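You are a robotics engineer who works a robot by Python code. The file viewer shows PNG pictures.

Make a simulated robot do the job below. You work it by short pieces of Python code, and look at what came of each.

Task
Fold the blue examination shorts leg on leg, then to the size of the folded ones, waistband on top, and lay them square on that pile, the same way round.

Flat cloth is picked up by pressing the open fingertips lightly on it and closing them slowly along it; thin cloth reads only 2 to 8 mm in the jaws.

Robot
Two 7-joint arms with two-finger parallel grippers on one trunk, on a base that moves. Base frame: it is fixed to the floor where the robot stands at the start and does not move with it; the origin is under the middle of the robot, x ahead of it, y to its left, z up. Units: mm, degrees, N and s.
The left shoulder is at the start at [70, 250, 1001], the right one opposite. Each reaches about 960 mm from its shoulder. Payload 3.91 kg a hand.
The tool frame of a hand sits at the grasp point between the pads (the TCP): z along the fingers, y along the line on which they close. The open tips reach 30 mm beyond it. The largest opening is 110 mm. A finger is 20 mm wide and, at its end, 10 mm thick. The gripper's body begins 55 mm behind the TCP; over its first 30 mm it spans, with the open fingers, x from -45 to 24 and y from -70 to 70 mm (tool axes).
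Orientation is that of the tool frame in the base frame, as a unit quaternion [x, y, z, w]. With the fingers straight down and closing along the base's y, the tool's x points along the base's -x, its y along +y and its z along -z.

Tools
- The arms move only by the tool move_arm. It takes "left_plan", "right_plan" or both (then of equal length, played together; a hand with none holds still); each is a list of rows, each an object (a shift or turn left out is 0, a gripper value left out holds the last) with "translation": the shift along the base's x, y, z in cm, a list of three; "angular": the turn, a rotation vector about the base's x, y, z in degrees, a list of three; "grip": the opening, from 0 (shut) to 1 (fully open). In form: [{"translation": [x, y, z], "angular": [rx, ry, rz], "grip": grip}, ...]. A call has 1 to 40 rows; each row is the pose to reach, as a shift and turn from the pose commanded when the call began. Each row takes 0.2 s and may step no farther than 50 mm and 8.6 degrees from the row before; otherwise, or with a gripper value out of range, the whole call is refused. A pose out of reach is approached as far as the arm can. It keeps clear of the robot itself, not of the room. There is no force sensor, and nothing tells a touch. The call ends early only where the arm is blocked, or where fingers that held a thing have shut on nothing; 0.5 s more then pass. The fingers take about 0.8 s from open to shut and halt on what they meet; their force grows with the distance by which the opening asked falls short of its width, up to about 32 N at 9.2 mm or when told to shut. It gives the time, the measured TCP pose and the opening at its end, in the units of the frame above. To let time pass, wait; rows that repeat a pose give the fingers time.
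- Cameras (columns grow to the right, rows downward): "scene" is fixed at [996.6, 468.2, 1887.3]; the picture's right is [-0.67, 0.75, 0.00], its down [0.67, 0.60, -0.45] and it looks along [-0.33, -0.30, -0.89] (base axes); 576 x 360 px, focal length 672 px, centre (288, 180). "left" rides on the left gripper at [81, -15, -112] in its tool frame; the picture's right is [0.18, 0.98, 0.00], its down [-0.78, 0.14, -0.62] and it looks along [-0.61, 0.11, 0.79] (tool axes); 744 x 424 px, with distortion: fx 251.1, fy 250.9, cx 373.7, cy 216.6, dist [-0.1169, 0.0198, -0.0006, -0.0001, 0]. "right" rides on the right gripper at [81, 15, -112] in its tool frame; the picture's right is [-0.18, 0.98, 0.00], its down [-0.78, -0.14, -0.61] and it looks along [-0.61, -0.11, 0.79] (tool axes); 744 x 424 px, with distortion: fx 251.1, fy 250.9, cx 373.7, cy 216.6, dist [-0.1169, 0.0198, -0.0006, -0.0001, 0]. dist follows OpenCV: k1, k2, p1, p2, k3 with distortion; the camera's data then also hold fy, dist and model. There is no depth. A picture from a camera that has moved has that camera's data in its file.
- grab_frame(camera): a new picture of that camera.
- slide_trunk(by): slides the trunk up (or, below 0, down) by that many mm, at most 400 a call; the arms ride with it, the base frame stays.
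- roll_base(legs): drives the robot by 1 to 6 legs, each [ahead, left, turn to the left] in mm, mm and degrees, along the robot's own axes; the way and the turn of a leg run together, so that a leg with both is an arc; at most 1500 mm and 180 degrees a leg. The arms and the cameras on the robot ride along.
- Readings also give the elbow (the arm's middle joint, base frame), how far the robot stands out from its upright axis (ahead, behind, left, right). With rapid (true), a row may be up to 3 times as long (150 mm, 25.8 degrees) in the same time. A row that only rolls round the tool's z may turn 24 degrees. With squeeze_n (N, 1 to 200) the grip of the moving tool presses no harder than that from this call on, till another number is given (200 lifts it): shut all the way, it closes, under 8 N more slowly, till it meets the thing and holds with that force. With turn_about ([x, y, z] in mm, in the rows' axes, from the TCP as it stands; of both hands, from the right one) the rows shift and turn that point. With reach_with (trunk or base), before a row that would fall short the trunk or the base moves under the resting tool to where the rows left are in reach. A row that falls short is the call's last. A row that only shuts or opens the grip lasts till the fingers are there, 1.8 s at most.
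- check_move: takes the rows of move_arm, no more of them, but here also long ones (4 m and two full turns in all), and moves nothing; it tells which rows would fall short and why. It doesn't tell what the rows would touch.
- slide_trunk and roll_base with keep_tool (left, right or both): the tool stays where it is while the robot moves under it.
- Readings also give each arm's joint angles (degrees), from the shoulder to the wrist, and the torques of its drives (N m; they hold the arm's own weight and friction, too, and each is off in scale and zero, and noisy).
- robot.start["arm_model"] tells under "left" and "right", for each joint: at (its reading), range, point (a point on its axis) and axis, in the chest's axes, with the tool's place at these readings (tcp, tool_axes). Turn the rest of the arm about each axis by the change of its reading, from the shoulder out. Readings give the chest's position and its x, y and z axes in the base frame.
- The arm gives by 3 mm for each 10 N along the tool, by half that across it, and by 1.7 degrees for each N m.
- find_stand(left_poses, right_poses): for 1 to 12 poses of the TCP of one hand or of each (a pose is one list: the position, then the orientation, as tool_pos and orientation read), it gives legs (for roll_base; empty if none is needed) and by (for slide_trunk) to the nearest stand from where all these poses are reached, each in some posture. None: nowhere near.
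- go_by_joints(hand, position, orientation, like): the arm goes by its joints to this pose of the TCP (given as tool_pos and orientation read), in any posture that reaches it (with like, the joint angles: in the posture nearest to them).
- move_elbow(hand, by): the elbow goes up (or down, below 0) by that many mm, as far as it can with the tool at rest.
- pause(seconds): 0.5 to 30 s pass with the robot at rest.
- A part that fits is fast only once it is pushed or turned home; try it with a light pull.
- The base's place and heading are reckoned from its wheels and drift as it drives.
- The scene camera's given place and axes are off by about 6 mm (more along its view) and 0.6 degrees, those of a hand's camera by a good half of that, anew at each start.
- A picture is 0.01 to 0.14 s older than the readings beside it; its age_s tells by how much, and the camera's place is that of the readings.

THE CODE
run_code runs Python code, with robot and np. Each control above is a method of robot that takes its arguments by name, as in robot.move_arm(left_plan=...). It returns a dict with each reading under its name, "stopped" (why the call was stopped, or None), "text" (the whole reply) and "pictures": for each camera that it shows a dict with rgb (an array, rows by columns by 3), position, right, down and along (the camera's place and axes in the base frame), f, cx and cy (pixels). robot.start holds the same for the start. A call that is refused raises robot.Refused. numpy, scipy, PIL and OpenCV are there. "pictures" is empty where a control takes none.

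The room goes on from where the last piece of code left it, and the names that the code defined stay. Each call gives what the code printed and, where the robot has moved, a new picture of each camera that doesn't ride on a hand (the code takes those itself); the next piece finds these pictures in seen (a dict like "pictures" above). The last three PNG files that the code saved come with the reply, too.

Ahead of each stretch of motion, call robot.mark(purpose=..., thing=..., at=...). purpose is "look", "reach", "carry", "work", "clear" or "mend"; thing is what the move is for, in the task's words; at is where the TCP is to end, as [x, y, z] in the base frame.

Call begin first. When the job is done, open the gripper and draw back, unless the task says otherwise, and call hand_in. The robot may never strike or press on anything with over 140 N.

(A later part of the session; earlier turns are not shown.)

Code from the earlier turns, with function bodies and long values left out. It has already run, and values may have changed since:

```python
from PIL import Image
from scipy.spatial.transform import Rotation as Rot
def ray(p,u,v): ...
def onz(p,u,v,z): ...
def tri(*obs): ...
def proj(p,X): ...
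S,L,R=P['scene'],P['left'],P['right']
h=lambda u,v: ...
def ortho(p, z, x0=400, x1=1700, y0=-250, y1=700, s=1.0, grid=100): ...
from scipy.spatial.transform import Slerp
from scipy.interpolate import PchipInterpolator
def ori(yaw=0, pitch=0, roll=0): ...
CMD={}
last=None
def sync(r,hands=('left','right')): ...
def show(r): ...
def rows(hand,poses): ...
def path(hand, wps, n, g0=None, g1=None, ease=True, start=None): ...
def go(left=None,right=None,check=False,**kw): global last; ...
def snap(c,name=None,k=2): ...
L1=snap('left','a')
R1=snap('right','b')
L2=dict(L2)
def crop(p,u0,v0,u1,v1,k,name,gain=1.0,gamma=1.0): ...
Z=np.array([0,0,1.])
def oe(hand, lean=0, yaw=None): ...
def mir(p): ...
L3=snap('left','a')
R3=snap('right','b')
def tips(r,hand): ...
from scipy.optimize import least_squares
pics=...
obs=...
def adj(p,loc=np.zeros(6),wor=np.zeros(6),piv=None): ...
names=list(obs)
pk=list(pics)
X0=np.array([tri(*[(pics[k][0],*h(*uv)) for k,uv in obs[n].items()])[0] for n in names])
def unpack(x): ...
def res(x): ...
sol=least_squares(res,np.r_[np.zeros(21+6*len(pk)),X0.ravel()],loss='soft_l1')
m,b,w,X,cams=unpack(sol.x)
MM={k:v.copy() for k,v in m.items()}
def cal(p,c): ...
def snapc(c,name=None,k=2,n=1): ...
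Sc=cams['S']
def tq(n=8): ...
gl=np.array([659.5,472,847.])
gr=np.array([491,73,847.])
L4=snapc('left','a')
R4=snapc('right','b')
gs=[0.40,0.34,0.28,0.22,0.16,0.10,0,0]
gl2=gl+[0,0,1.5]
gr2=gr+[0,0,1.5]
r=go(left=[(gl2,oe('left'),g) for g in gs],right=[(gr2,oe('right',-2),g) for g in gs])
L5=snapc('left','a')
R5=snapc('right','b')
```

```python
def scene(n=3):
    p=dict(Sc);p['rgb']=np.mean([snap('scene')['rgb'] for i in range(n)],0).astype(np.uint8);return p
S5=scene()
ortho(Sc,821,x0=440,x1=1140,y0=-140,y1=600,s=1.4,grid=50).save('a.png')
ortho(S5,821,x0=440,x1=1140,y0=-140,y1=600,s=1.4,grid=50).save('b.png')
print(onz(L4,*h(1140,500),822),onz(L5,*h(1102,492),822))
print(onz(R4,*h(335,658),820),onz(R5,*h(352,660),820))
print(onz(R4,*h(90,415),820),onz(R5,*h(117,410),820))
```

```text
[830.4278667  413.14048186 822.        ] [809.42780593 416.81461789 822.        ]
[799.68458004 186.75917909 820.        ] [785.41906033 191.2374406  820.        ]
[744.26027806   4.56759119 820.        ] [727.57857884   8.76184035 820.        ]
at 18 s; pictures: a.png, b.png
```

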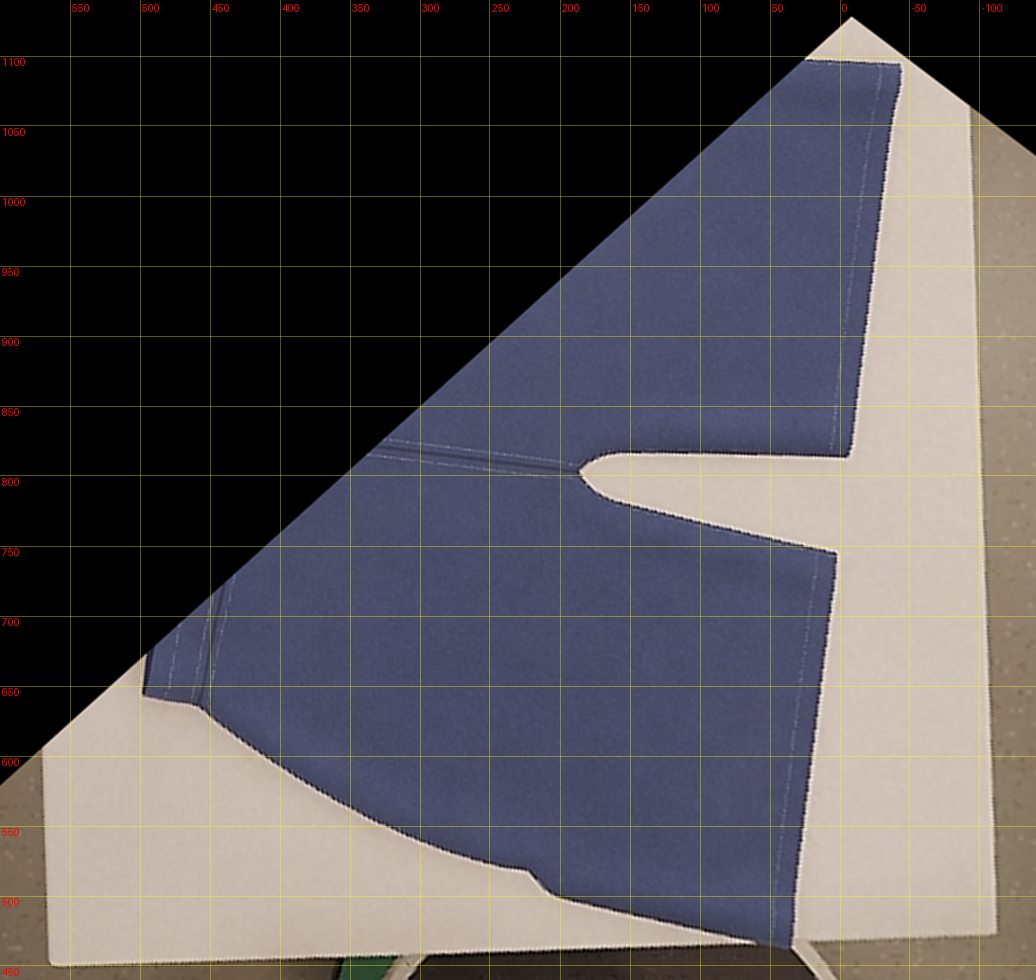

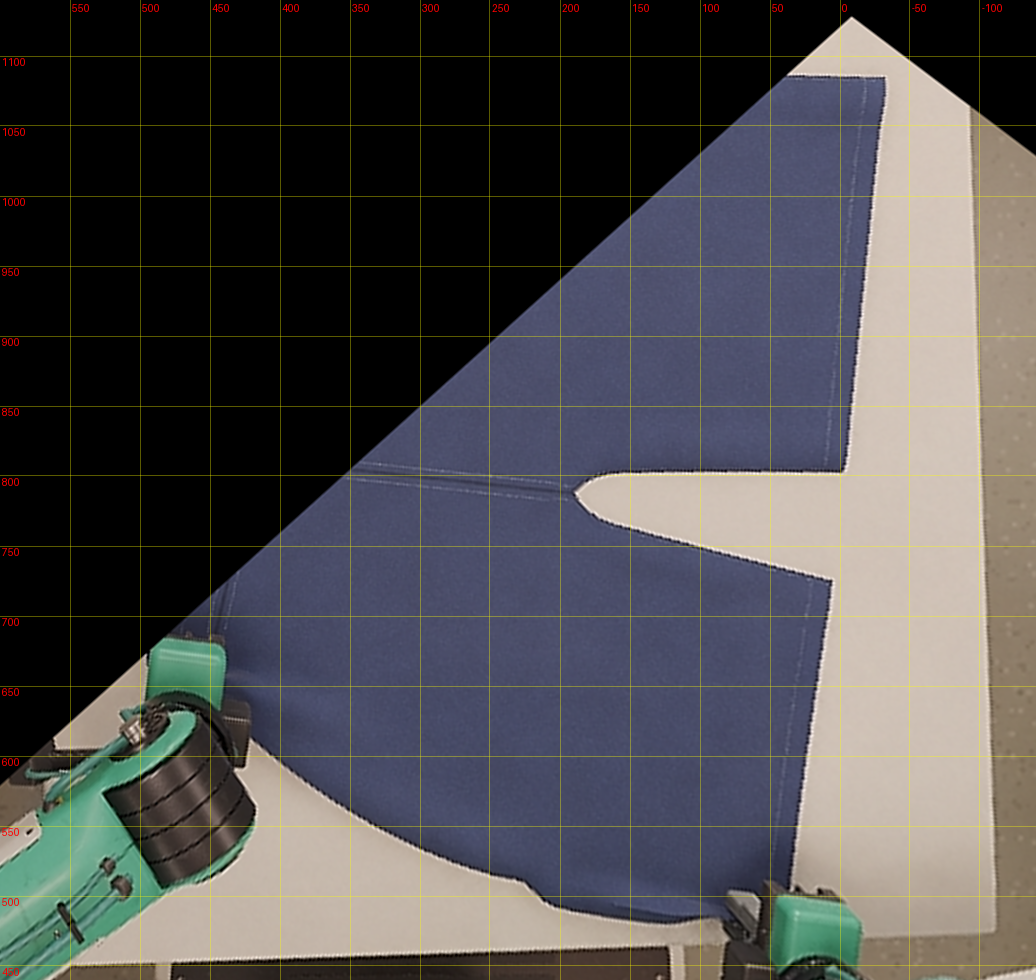

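```python
ang2=6.0
e2=np.array([np.cos(np.radians(ang2)),-np.sin(np.radians(ang2)),0]);a2=np.array([np.sin(np.radians(ang2)),np.cos(np.radians(ang2)),0])
C0=np.array([787,190,0.])
G={k:np.array(last[k+'_tool_pos']) for k in ('left','right')}
D={k:-(G[k]-C0)@e2 for k in G};F={k:G[k]+D[k]*e2 for k in G};print(D,F)
def fp(k,s,hh): return F[k]+s*e2+hh*Z
wl=[(fp('left',-143,40),oe('left')),(fp('left',-105,95),oe('left')),(fp('left',-55,136),oe('left'))]
wr=[(fp('right',-258,72),oe('right')),(fp('right',-178,182),oe('right')),(fp('right',-55,260),oe('right'))]
def tpath(hand,wps,ts,n,gs=None):
    s0=CMD[hand];ps=np.array([s0[0]]+[w[0] for w in wps],float);rs=Rot.concatenate([s0[1]]+[w[1] for w in wps])
    t=np.r_[0,ts]/ts[-1];u=np.arange(1,n+1)/n;u=np.clip(0.5*u+0.5*(0.5-0.5*np.cos(np.pi*u)),0,1)
    P_=PchipInterpolator(t,ps)(u);Rr=Slerp(t,rs)(u)
    g=[None]*n if gs is None else np.interp(u,t,gs)
    return [(P_[i],Rr[i],g[i]) for i in range(n)]
pl=tpath('left',wl,[1,2.6,4.4],14);pr=tpath('right',wr,[1,2.6,4.4],14)
print([round(np.linalg.norm(x[0]-y[0])) for x,y in zip(pl,pr)],np.linalg.norm(G['left']-G['right']))
robot.mark(purpose='work',thing='fold the shorts leg on leg',at=[1046,14,865])
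r=go(left=pl,right=pr)
L6=snapc('left','a');R6=snapc('right','b')
```

```text
{'left': np.float64(156.29439771985585), 'right': np.float64(283.0123619935446)} {'left': array([814.83820066, 454.86278679, 851.5       ]), 'right': array([771.56199066,  43.11715272, 853.2       ])}
[433, 432, 432, 431, 430, 430, 430, 430, 430, 430, 431, 431, 432, 433] 432.97532262243305
left [759.5, 460.5, 986.9] [0.751, 0.66, -0.001, 0.001] open 4.7 q [124.5, 42.1, -113.0, 93.4, 114.9, -89.9, -51.4] elb [485.0, 714.0, 1170.0]
right [716.0, 48.5, 1114.1] [-0.661, 0.751, 0.003, -0.001] open 5.1 q [125.6, 33.6, -95.0, 88.8, 119.9, -105.0, -24.5] elb [510.0, -244.1, 1201.2]
base [157.4, 207.3, 0.1] chest [161.2, 209.0, 1001.3] stopped None t 22.1
at 23 s; pictures: scene, a.png, b.png
```

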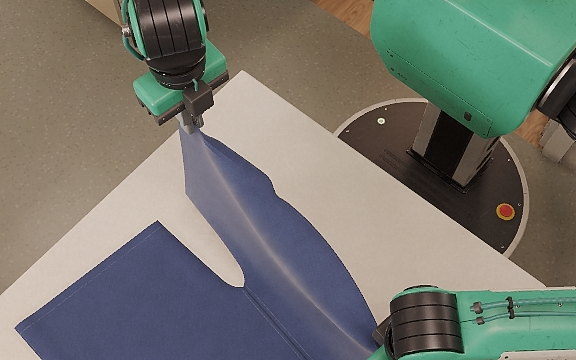

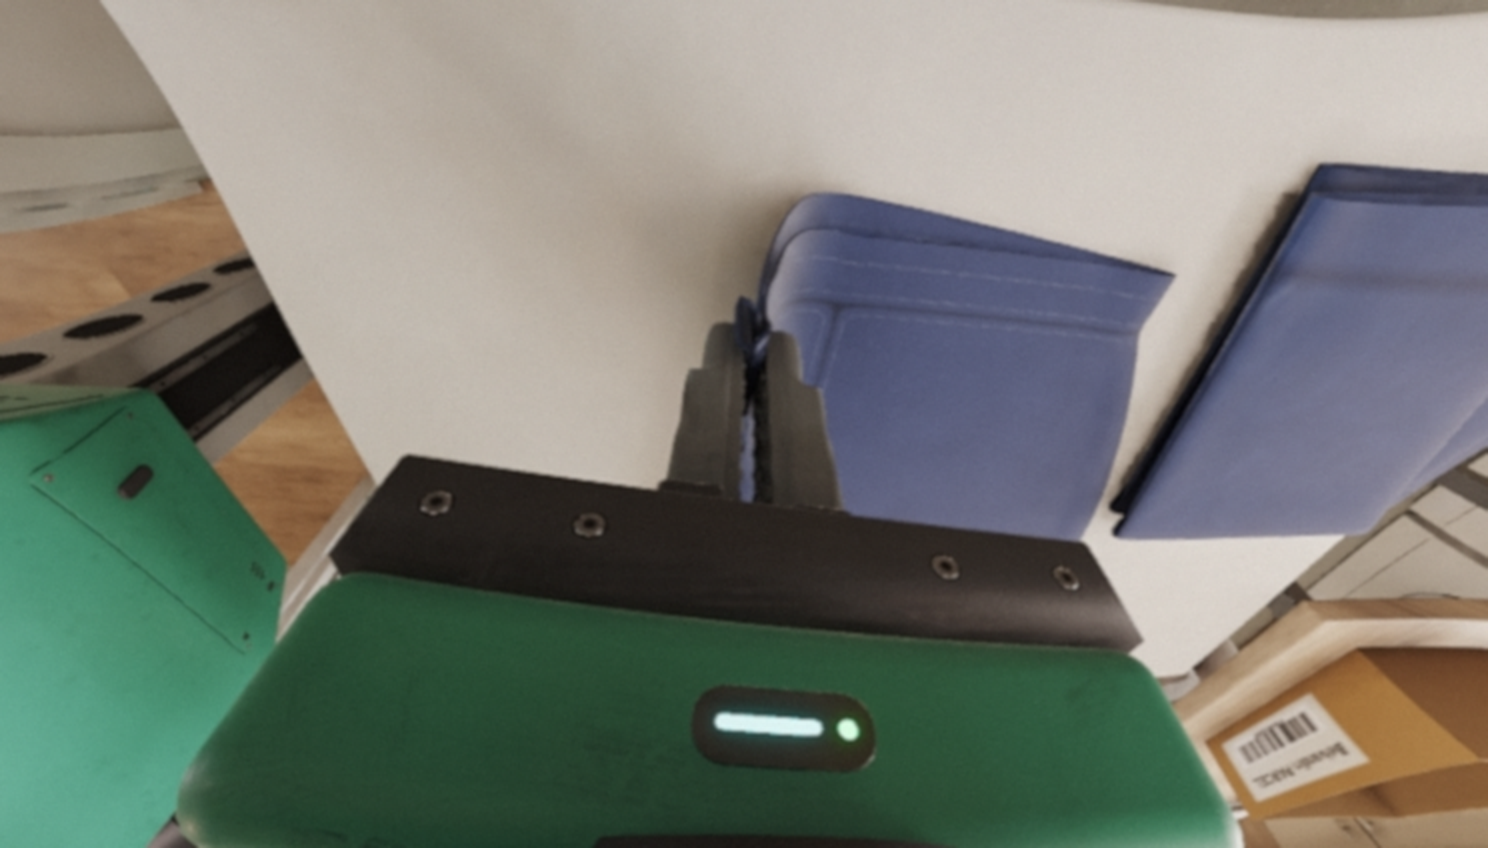

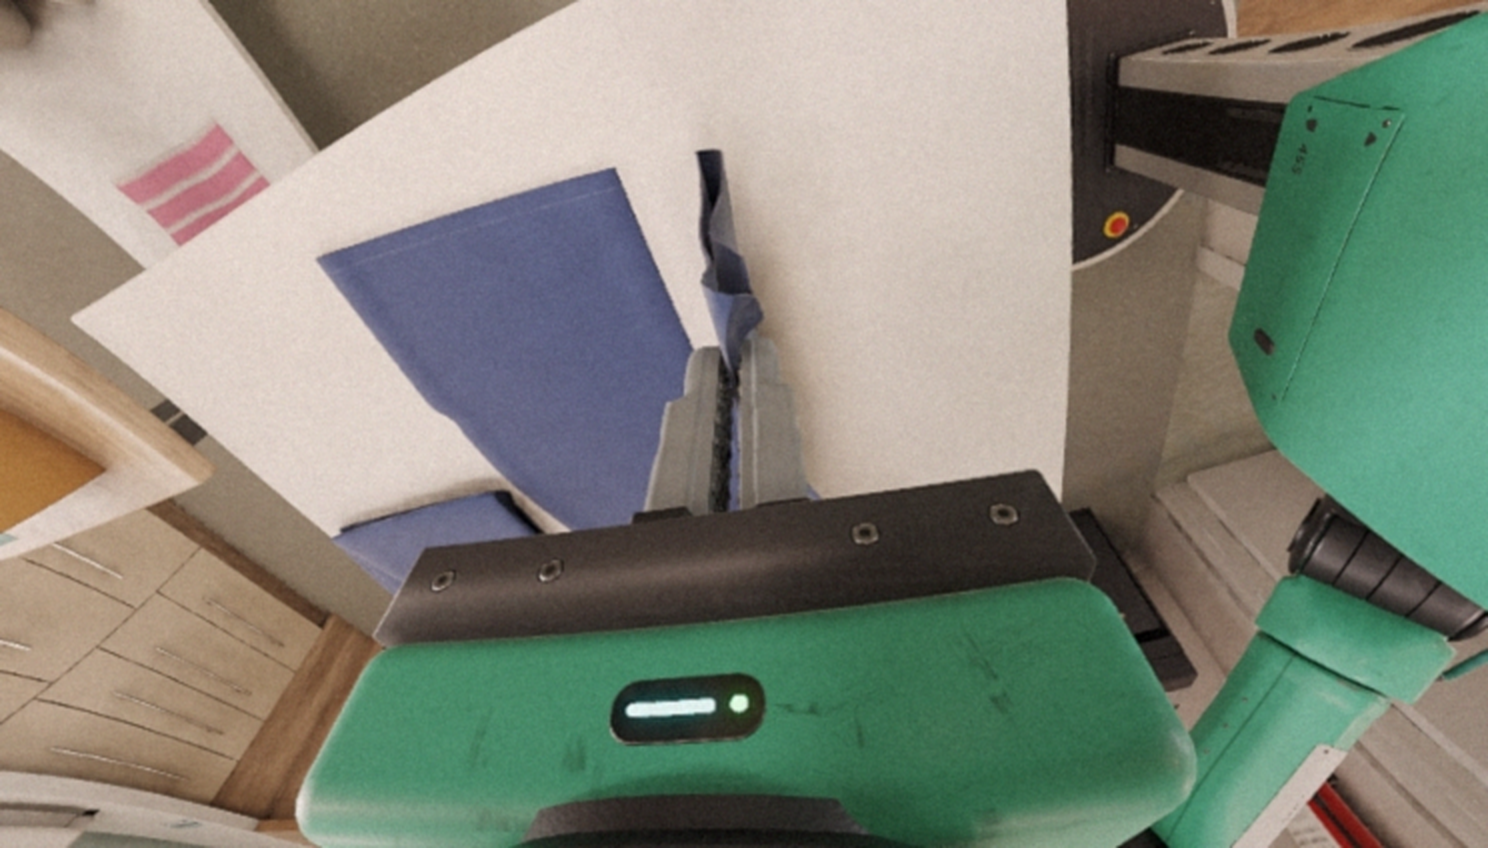

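```python
r=robot.roll_base(legs=[[108,-11,0]]);show(r);sync(r);last=r
wl=[(fp('left',100,92),oe('left',0)),(fp('left',130,50),oe('left',0)),(fp('left',143,24),oe('left',0))]
wr=[(fp('right',165,175),oe('right')),(fp('right',240,78),oe('right')),(fp('right',270,24),oe('right'))]
pl=tpath('left',wl,[1.8,3.2,4.0],14);pr=tpath('right',wr,[1.8,3.2,4.0],14)
print([round(np.linalg.norm(x[0]-y[0])) for x,y in zip(pl,pr)])
c=go(left=pl,right=pr,check=True)
if 'every row' in c['text'] and not r['stopped']:
    r=go(left=pl,right=pr)
L7=snapc('left','a');R7=snapc('right','b')
```

```text
left [805.3, 455.3, 986.9] [0.752, 0.659, -0.001, 0.001] open 4.7 q [124.5, 42.1, -113.0, 93.4, 114.9, -89.9, -51.4] elb [531.1, 708.8, 1170.1]
right [761.2, 43.7, 1114.0] [-0.661, 0.751, 0.003, -0.001] open 5.1 q [125.6, 33.5, -95.0, 88.8, 119.9, -105.0, -24.5] elb [554.8, -249.0, 1200.9]
base [204.2, 202.4, 0.0] chest [206.8, 204.5, 1001.4] stopped stopped in leg 1: the robot was blocked (the scanner: something stands in the base's way); the commanded pose is now the measured one t 26.5
[432, 431, 430, 429, 428, 428, 427, 427, 428, 429, 430, 431, 432, 433]
every row is in reach
at 27 s; pictures: scene, a.png, b.png
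```

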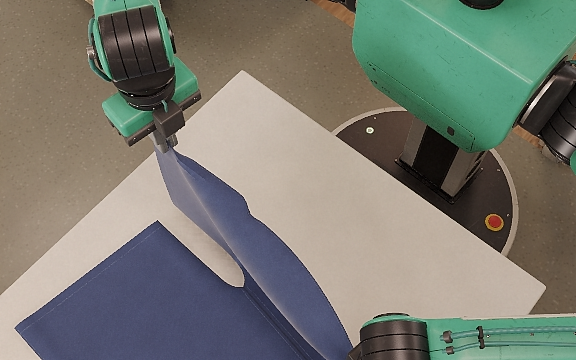

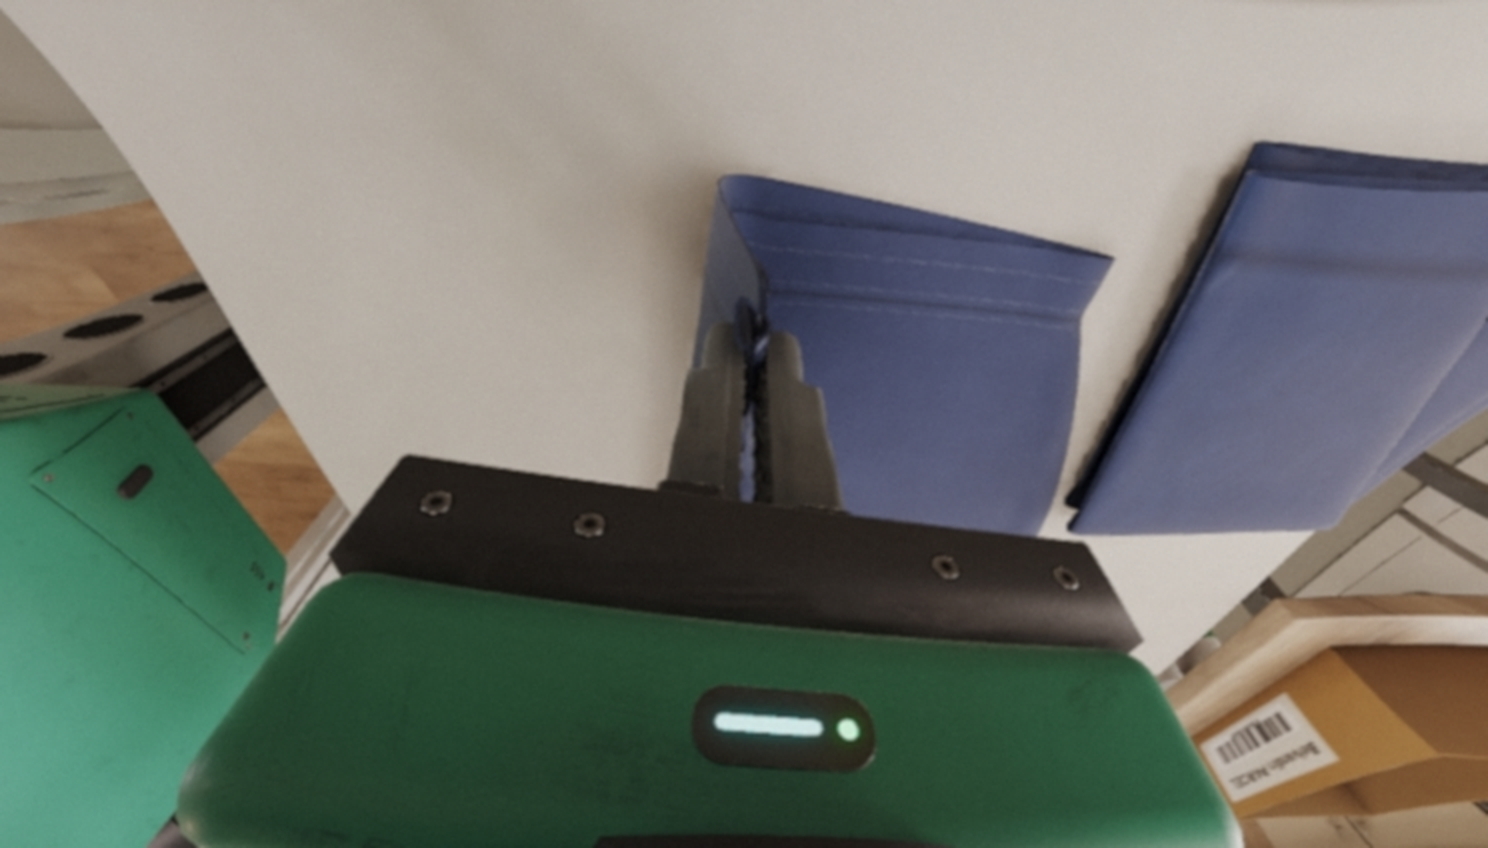

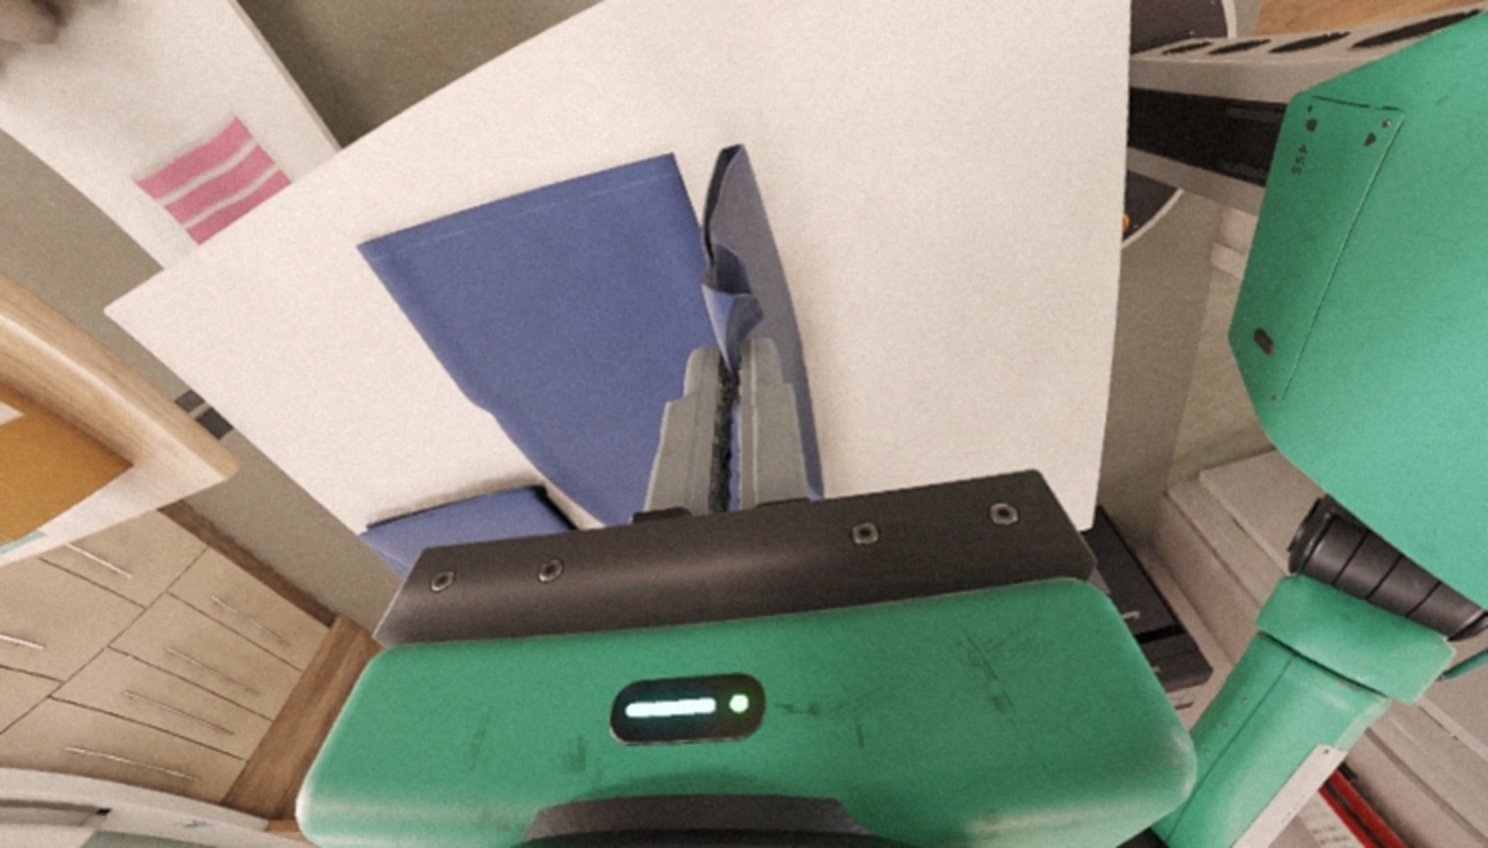

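```python
wl=[(fp('left',50,130),oe('left',-4)),(fp('left',100,92),oe('left',-8)),(fp('left',130,50),oe('left',-12)),(fp('left',146,22),oe('left',-15))]
wr=[(fp('right',70,250),oe('right')),(fp('right',170,175),oe('right')),(fp('right',240,78),oe('right')),(fp('right',270,22),oe('right'))]
pl=tpath('left',wl,[1.1,2.8,4.3,5.2],17);pr=tpath('right',wr,[1.1,2.8,4.3,5.2],17)
print([round(np.linalg.norm(x[0]-y[0])) for x,y in zip(pl,pr)])
c=go(left=pl,right=pr,check=True)
if 'every row' in c['text']:
    r=go(left=pl,right=pr)
L8=snapc('left','a');R8=snapc('right','b')
```

```text
[433, 433, 433, 432, 432, 431, 430, 429, 428, 428, 428, 428, 429, 430, 431, 432, 432]
every row is in reach
left [960.3, 439.4, 874.0] [0.743, 0.657, -0.085, -0.096] open 4.7 q [103.2, 16.6, -114.9, 42.0, 117.7, -99.8, -75.2] elb [652.0, 552.1, 1081.1]
right [1043.8, 16.3, 875.2] [-0.661, 0.75, 0.001, -0.001] open 5.1 q [96.0, 0.3, -100.6, 10.1, 101.5, -93.9, -73.0] elb [671.8, -27.1, 1038.7]
base [204.2, 202.4, 0.0] chest [208.3, 204.4, 1000.8] stopped None t 30.5
at 31 s; pictures: scene, a.png, b.png
```

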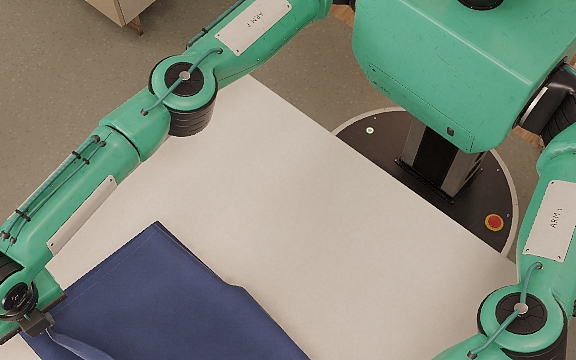

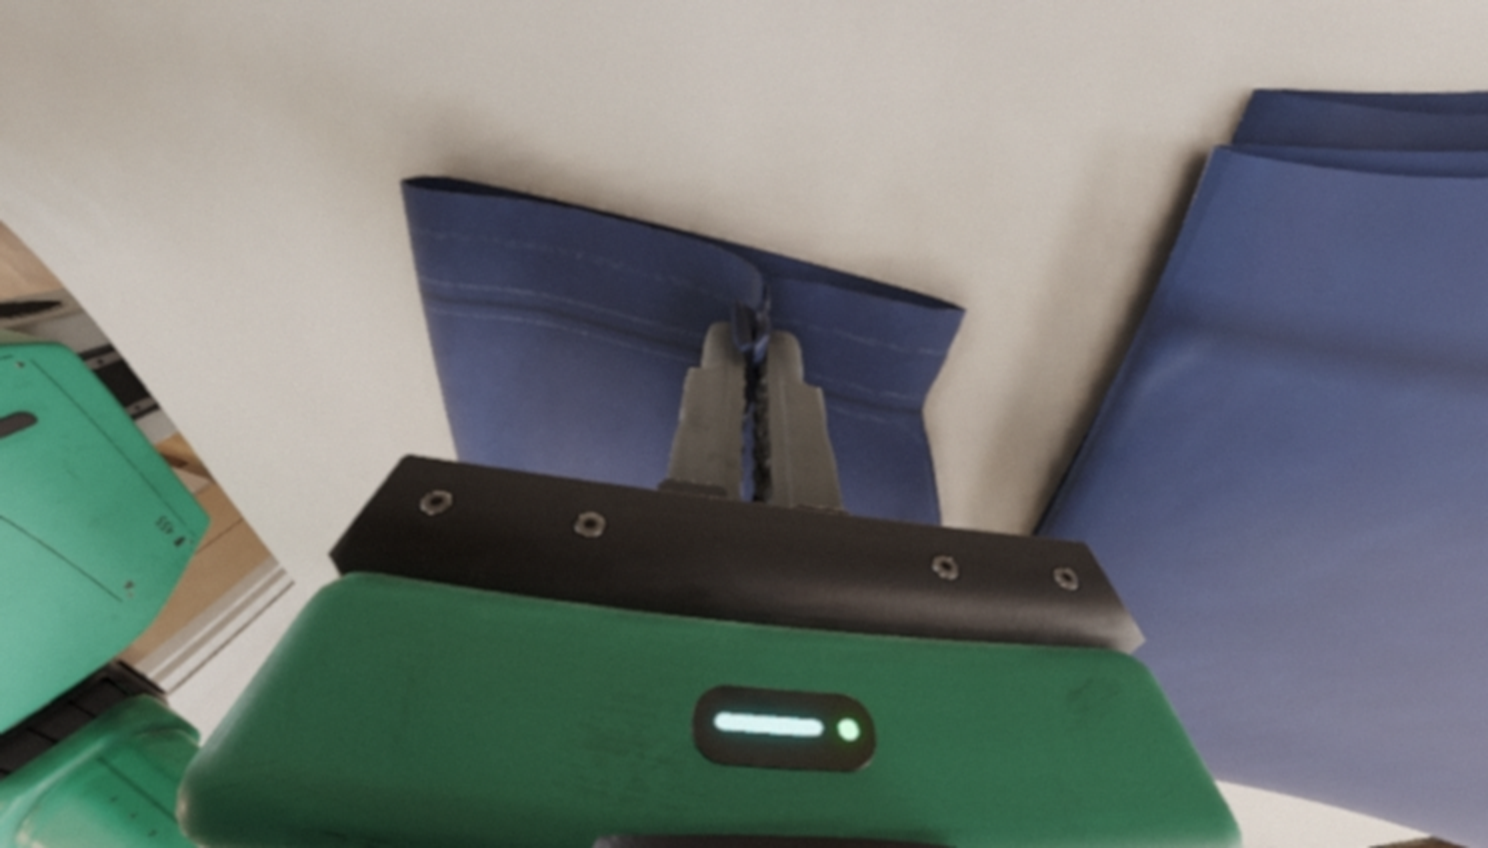

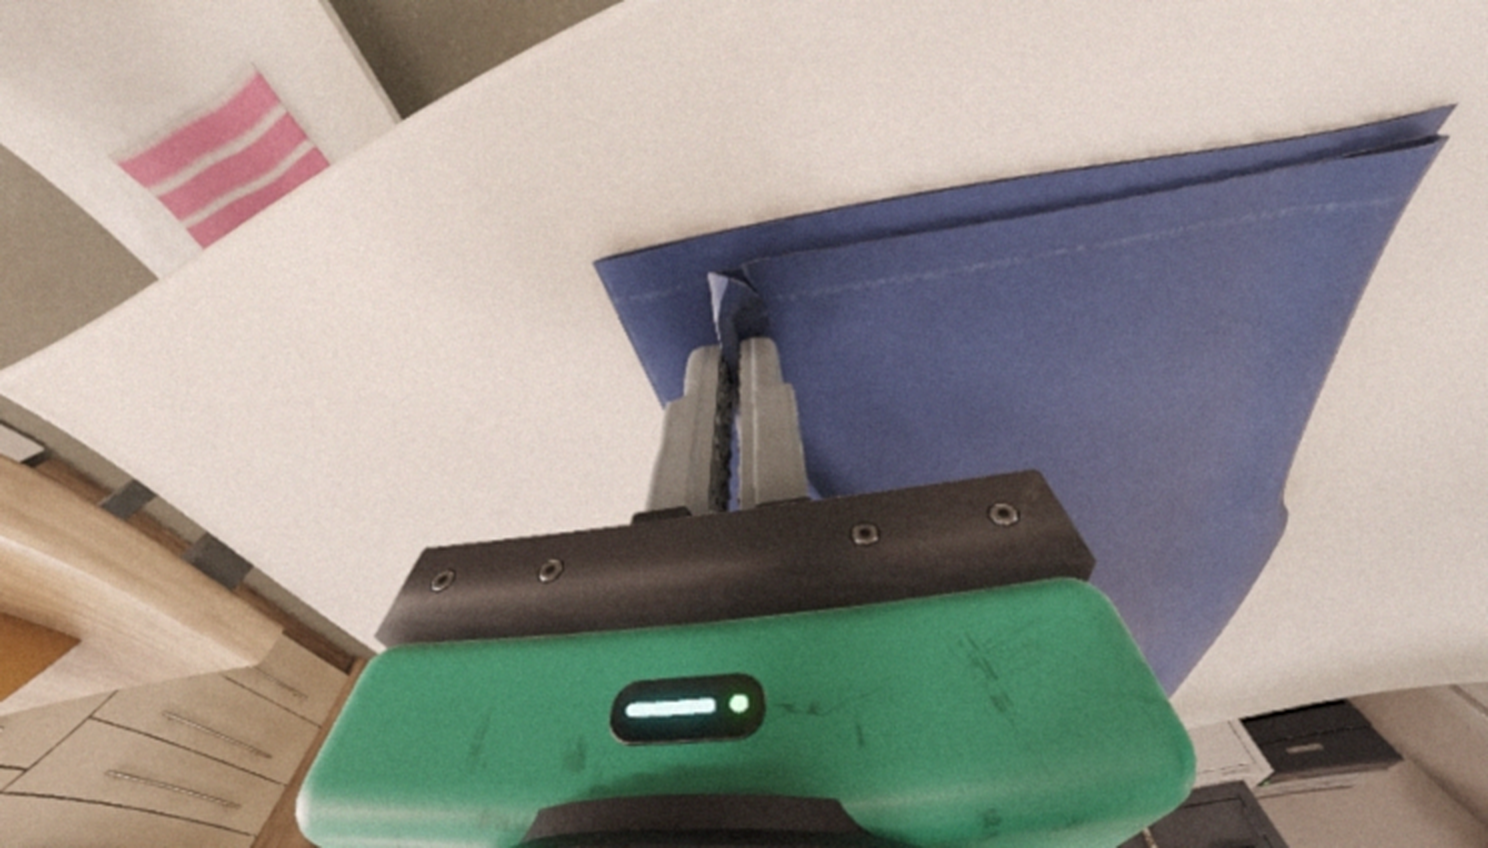

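```python
S8=scene()
ortho(S8,826,x0=740,x1=1140,y0=-100,y1=400,s=2.2,grid=50).save('a.png')
ortho(L8,826,x0=760,x1=1160,y0=300,y1=600,s=2.5,grid=20).save('b.png')
ortho(R8,824,x0=740,x1=1140,y0=-100,y1=300,s=2.5,grid=20).save('c.png')
```

```text
at 31 s; pictures: a.png, b.png, c.png
```

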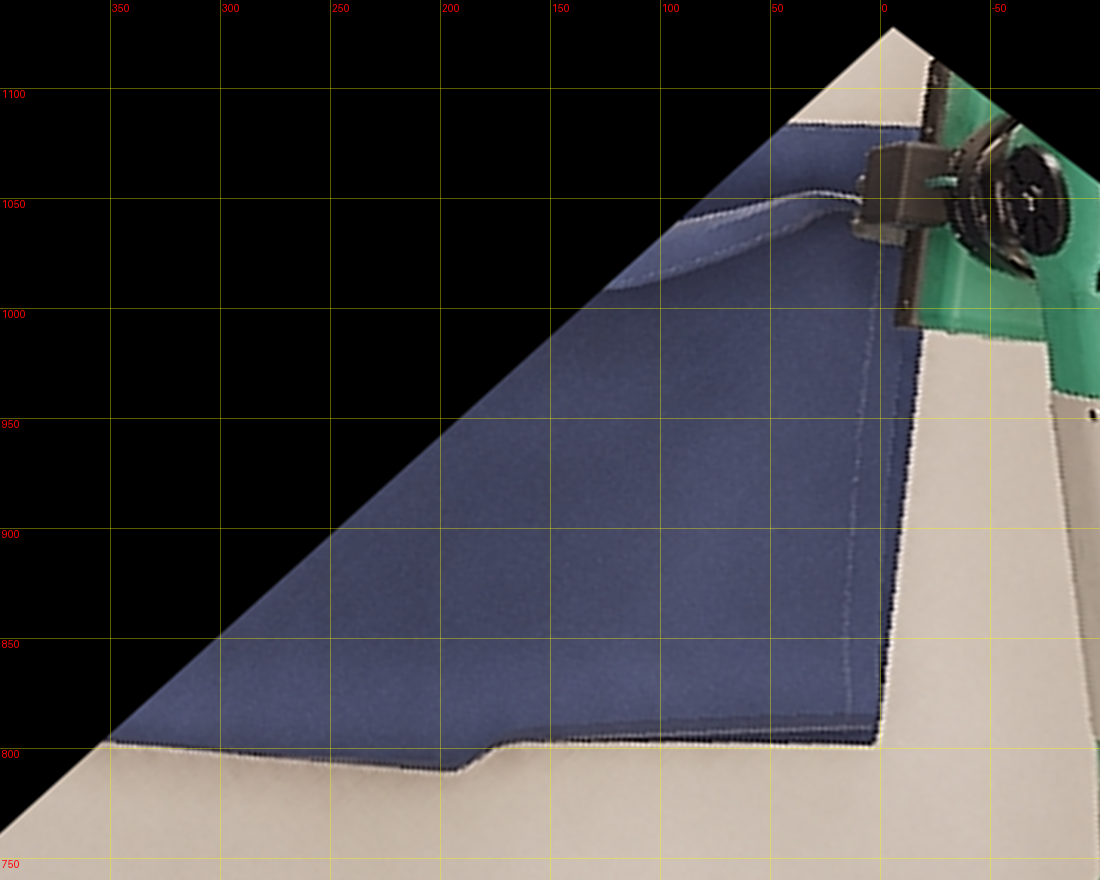

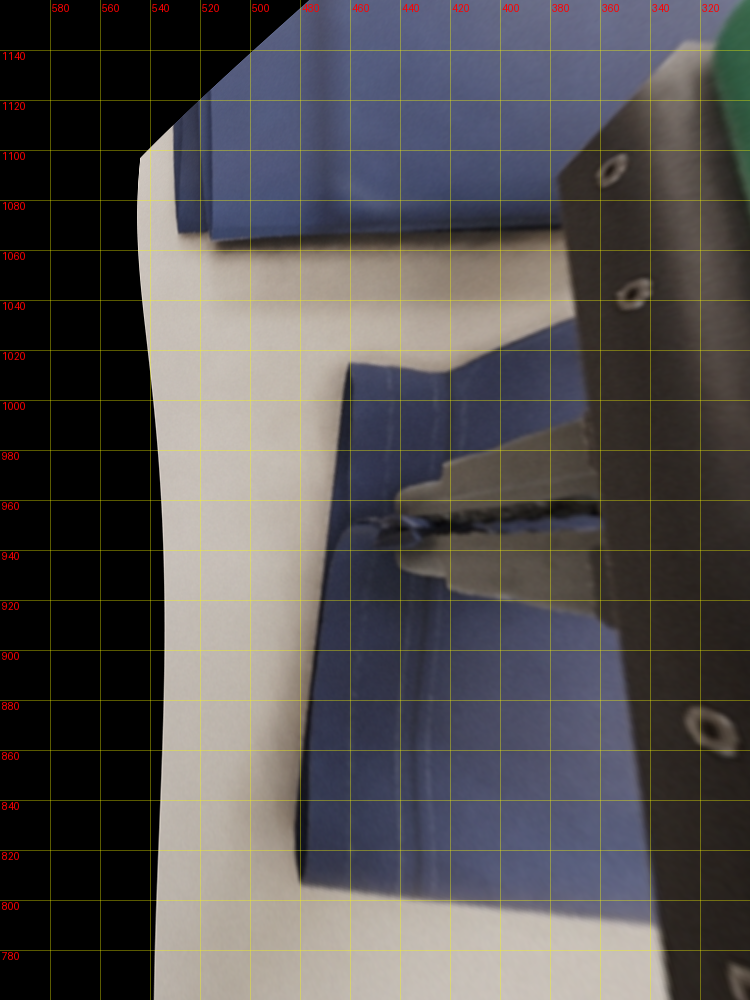

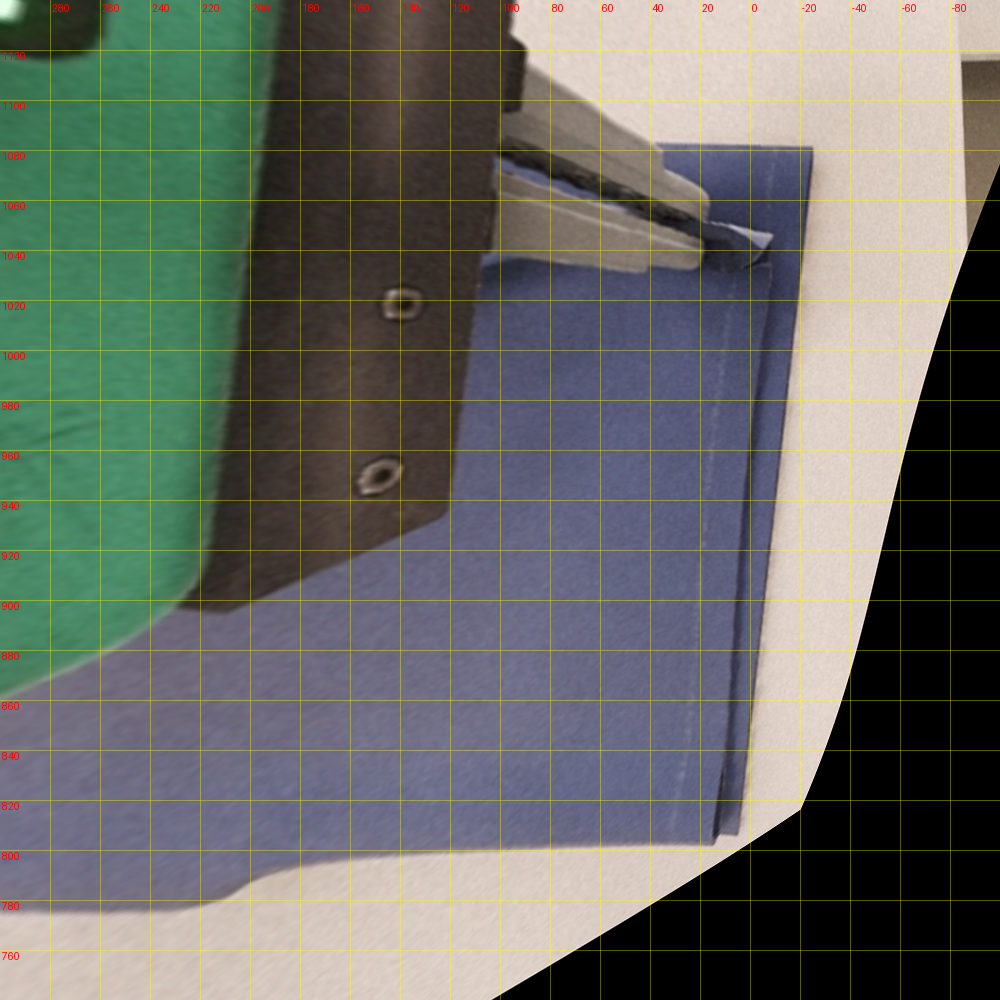

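```python
def tipp(k,s,ztip,lean,da=0):
    q=oe(k,lean);t=F[k]+s*e2+da*a2;t[2]=ztip
    return (t-q.apply([0,0,30]),q)
wl=[tipp('left',148,838,-12),tipp('left',174,838,0)]
wr=[tipp('right',272,836,1,-2),tipp('right',298,838,8,-2)]
pl=tpath('left',wl,[1,3],9,[0,0,0.52]);pr=tpath('right',wr,[1,3],9,[0,0,0.52])
print([round(x[2],2) for x in pl])
c=go(left=pl,right=pr,check=True)
if 'every row' in c['text']:
    r=go(left=pl,right=pr)
L9=snapc('left','a');R9=snapc('right','b')
```

```text
[np.float64(0.0), np.float64(0.0), np.float64(0.0), np.float64(0.07), np.float64(0.19), np.float64(0.29), np.float64(0.39), np.float64(0.46), np.float64(0.52)]
every row is in reach
left [988.0, 436.4, 867.6] [0.751, 0.66, 0.0, -0.002] open 56.9 q [104.9, 20.6, -115.1, 50.6, 113.2, -84.2, -71.8] elb [642.2, 578.9, 1091.1]
right [1063.7, 11.0, 867.8] [-0.66, 0.748, -0.053, 0.044] open 57.3 q [96.4, 6.0, -100.7, 22.0, 98.2, -84.7, -66.9] elb [670.9, -67.1, 1043.0]
base [204.2, 202.4, 0.0] chest [208.2, 204.2, 1001.1] stopped None t 33.5
at 33 s; pictures: scene, a.png, b.png
```

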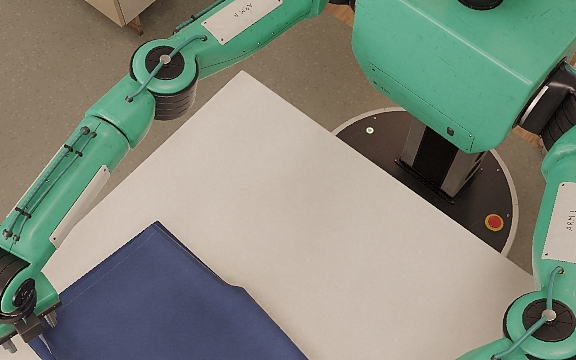

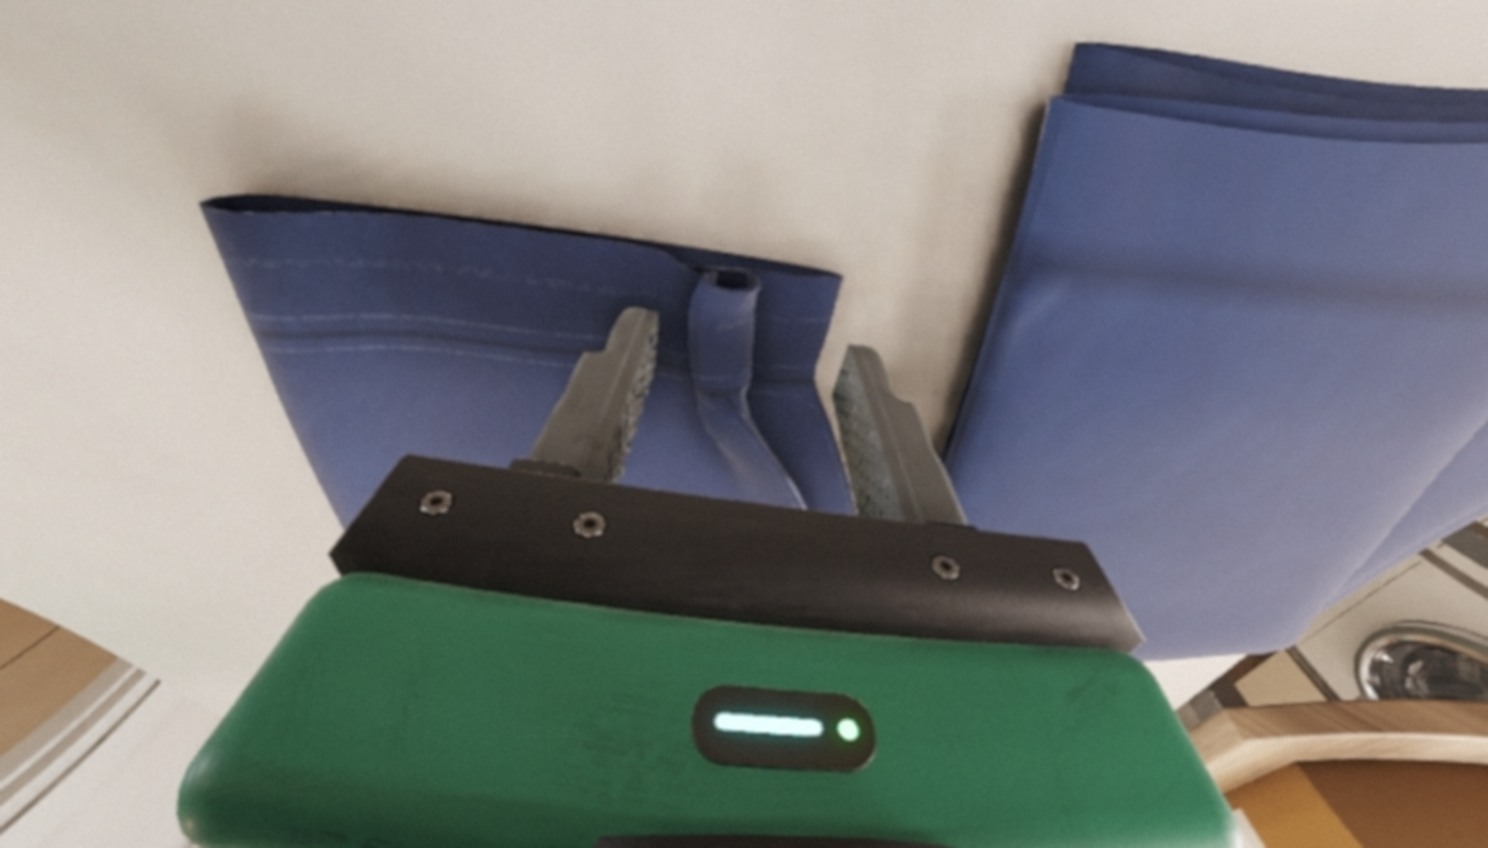

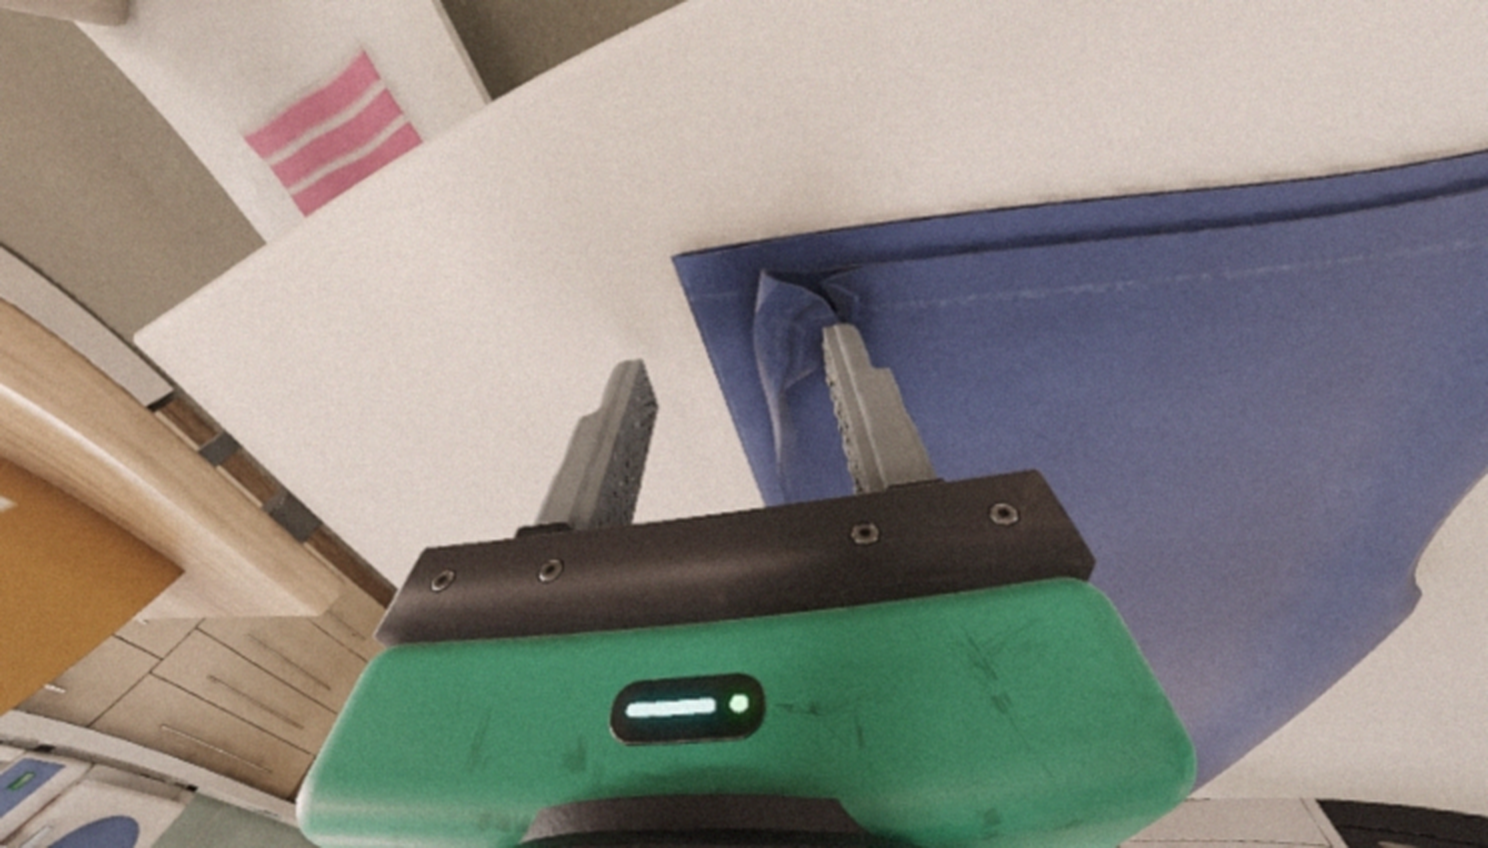

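```python
L9=snapc('left',n=4);R9=snapc('right',n=4);S9=scene(4)
crop(L9,290,100,470,270,6,'a',1.8,0.8);crop(R9,310,100,490,270,6,'b',1.8,0.8);crop(S9,0,270,140,360,8,'c',1.8,0.8)
```

```text
at 33 s; pictures: a.png, b.png, c.png
```

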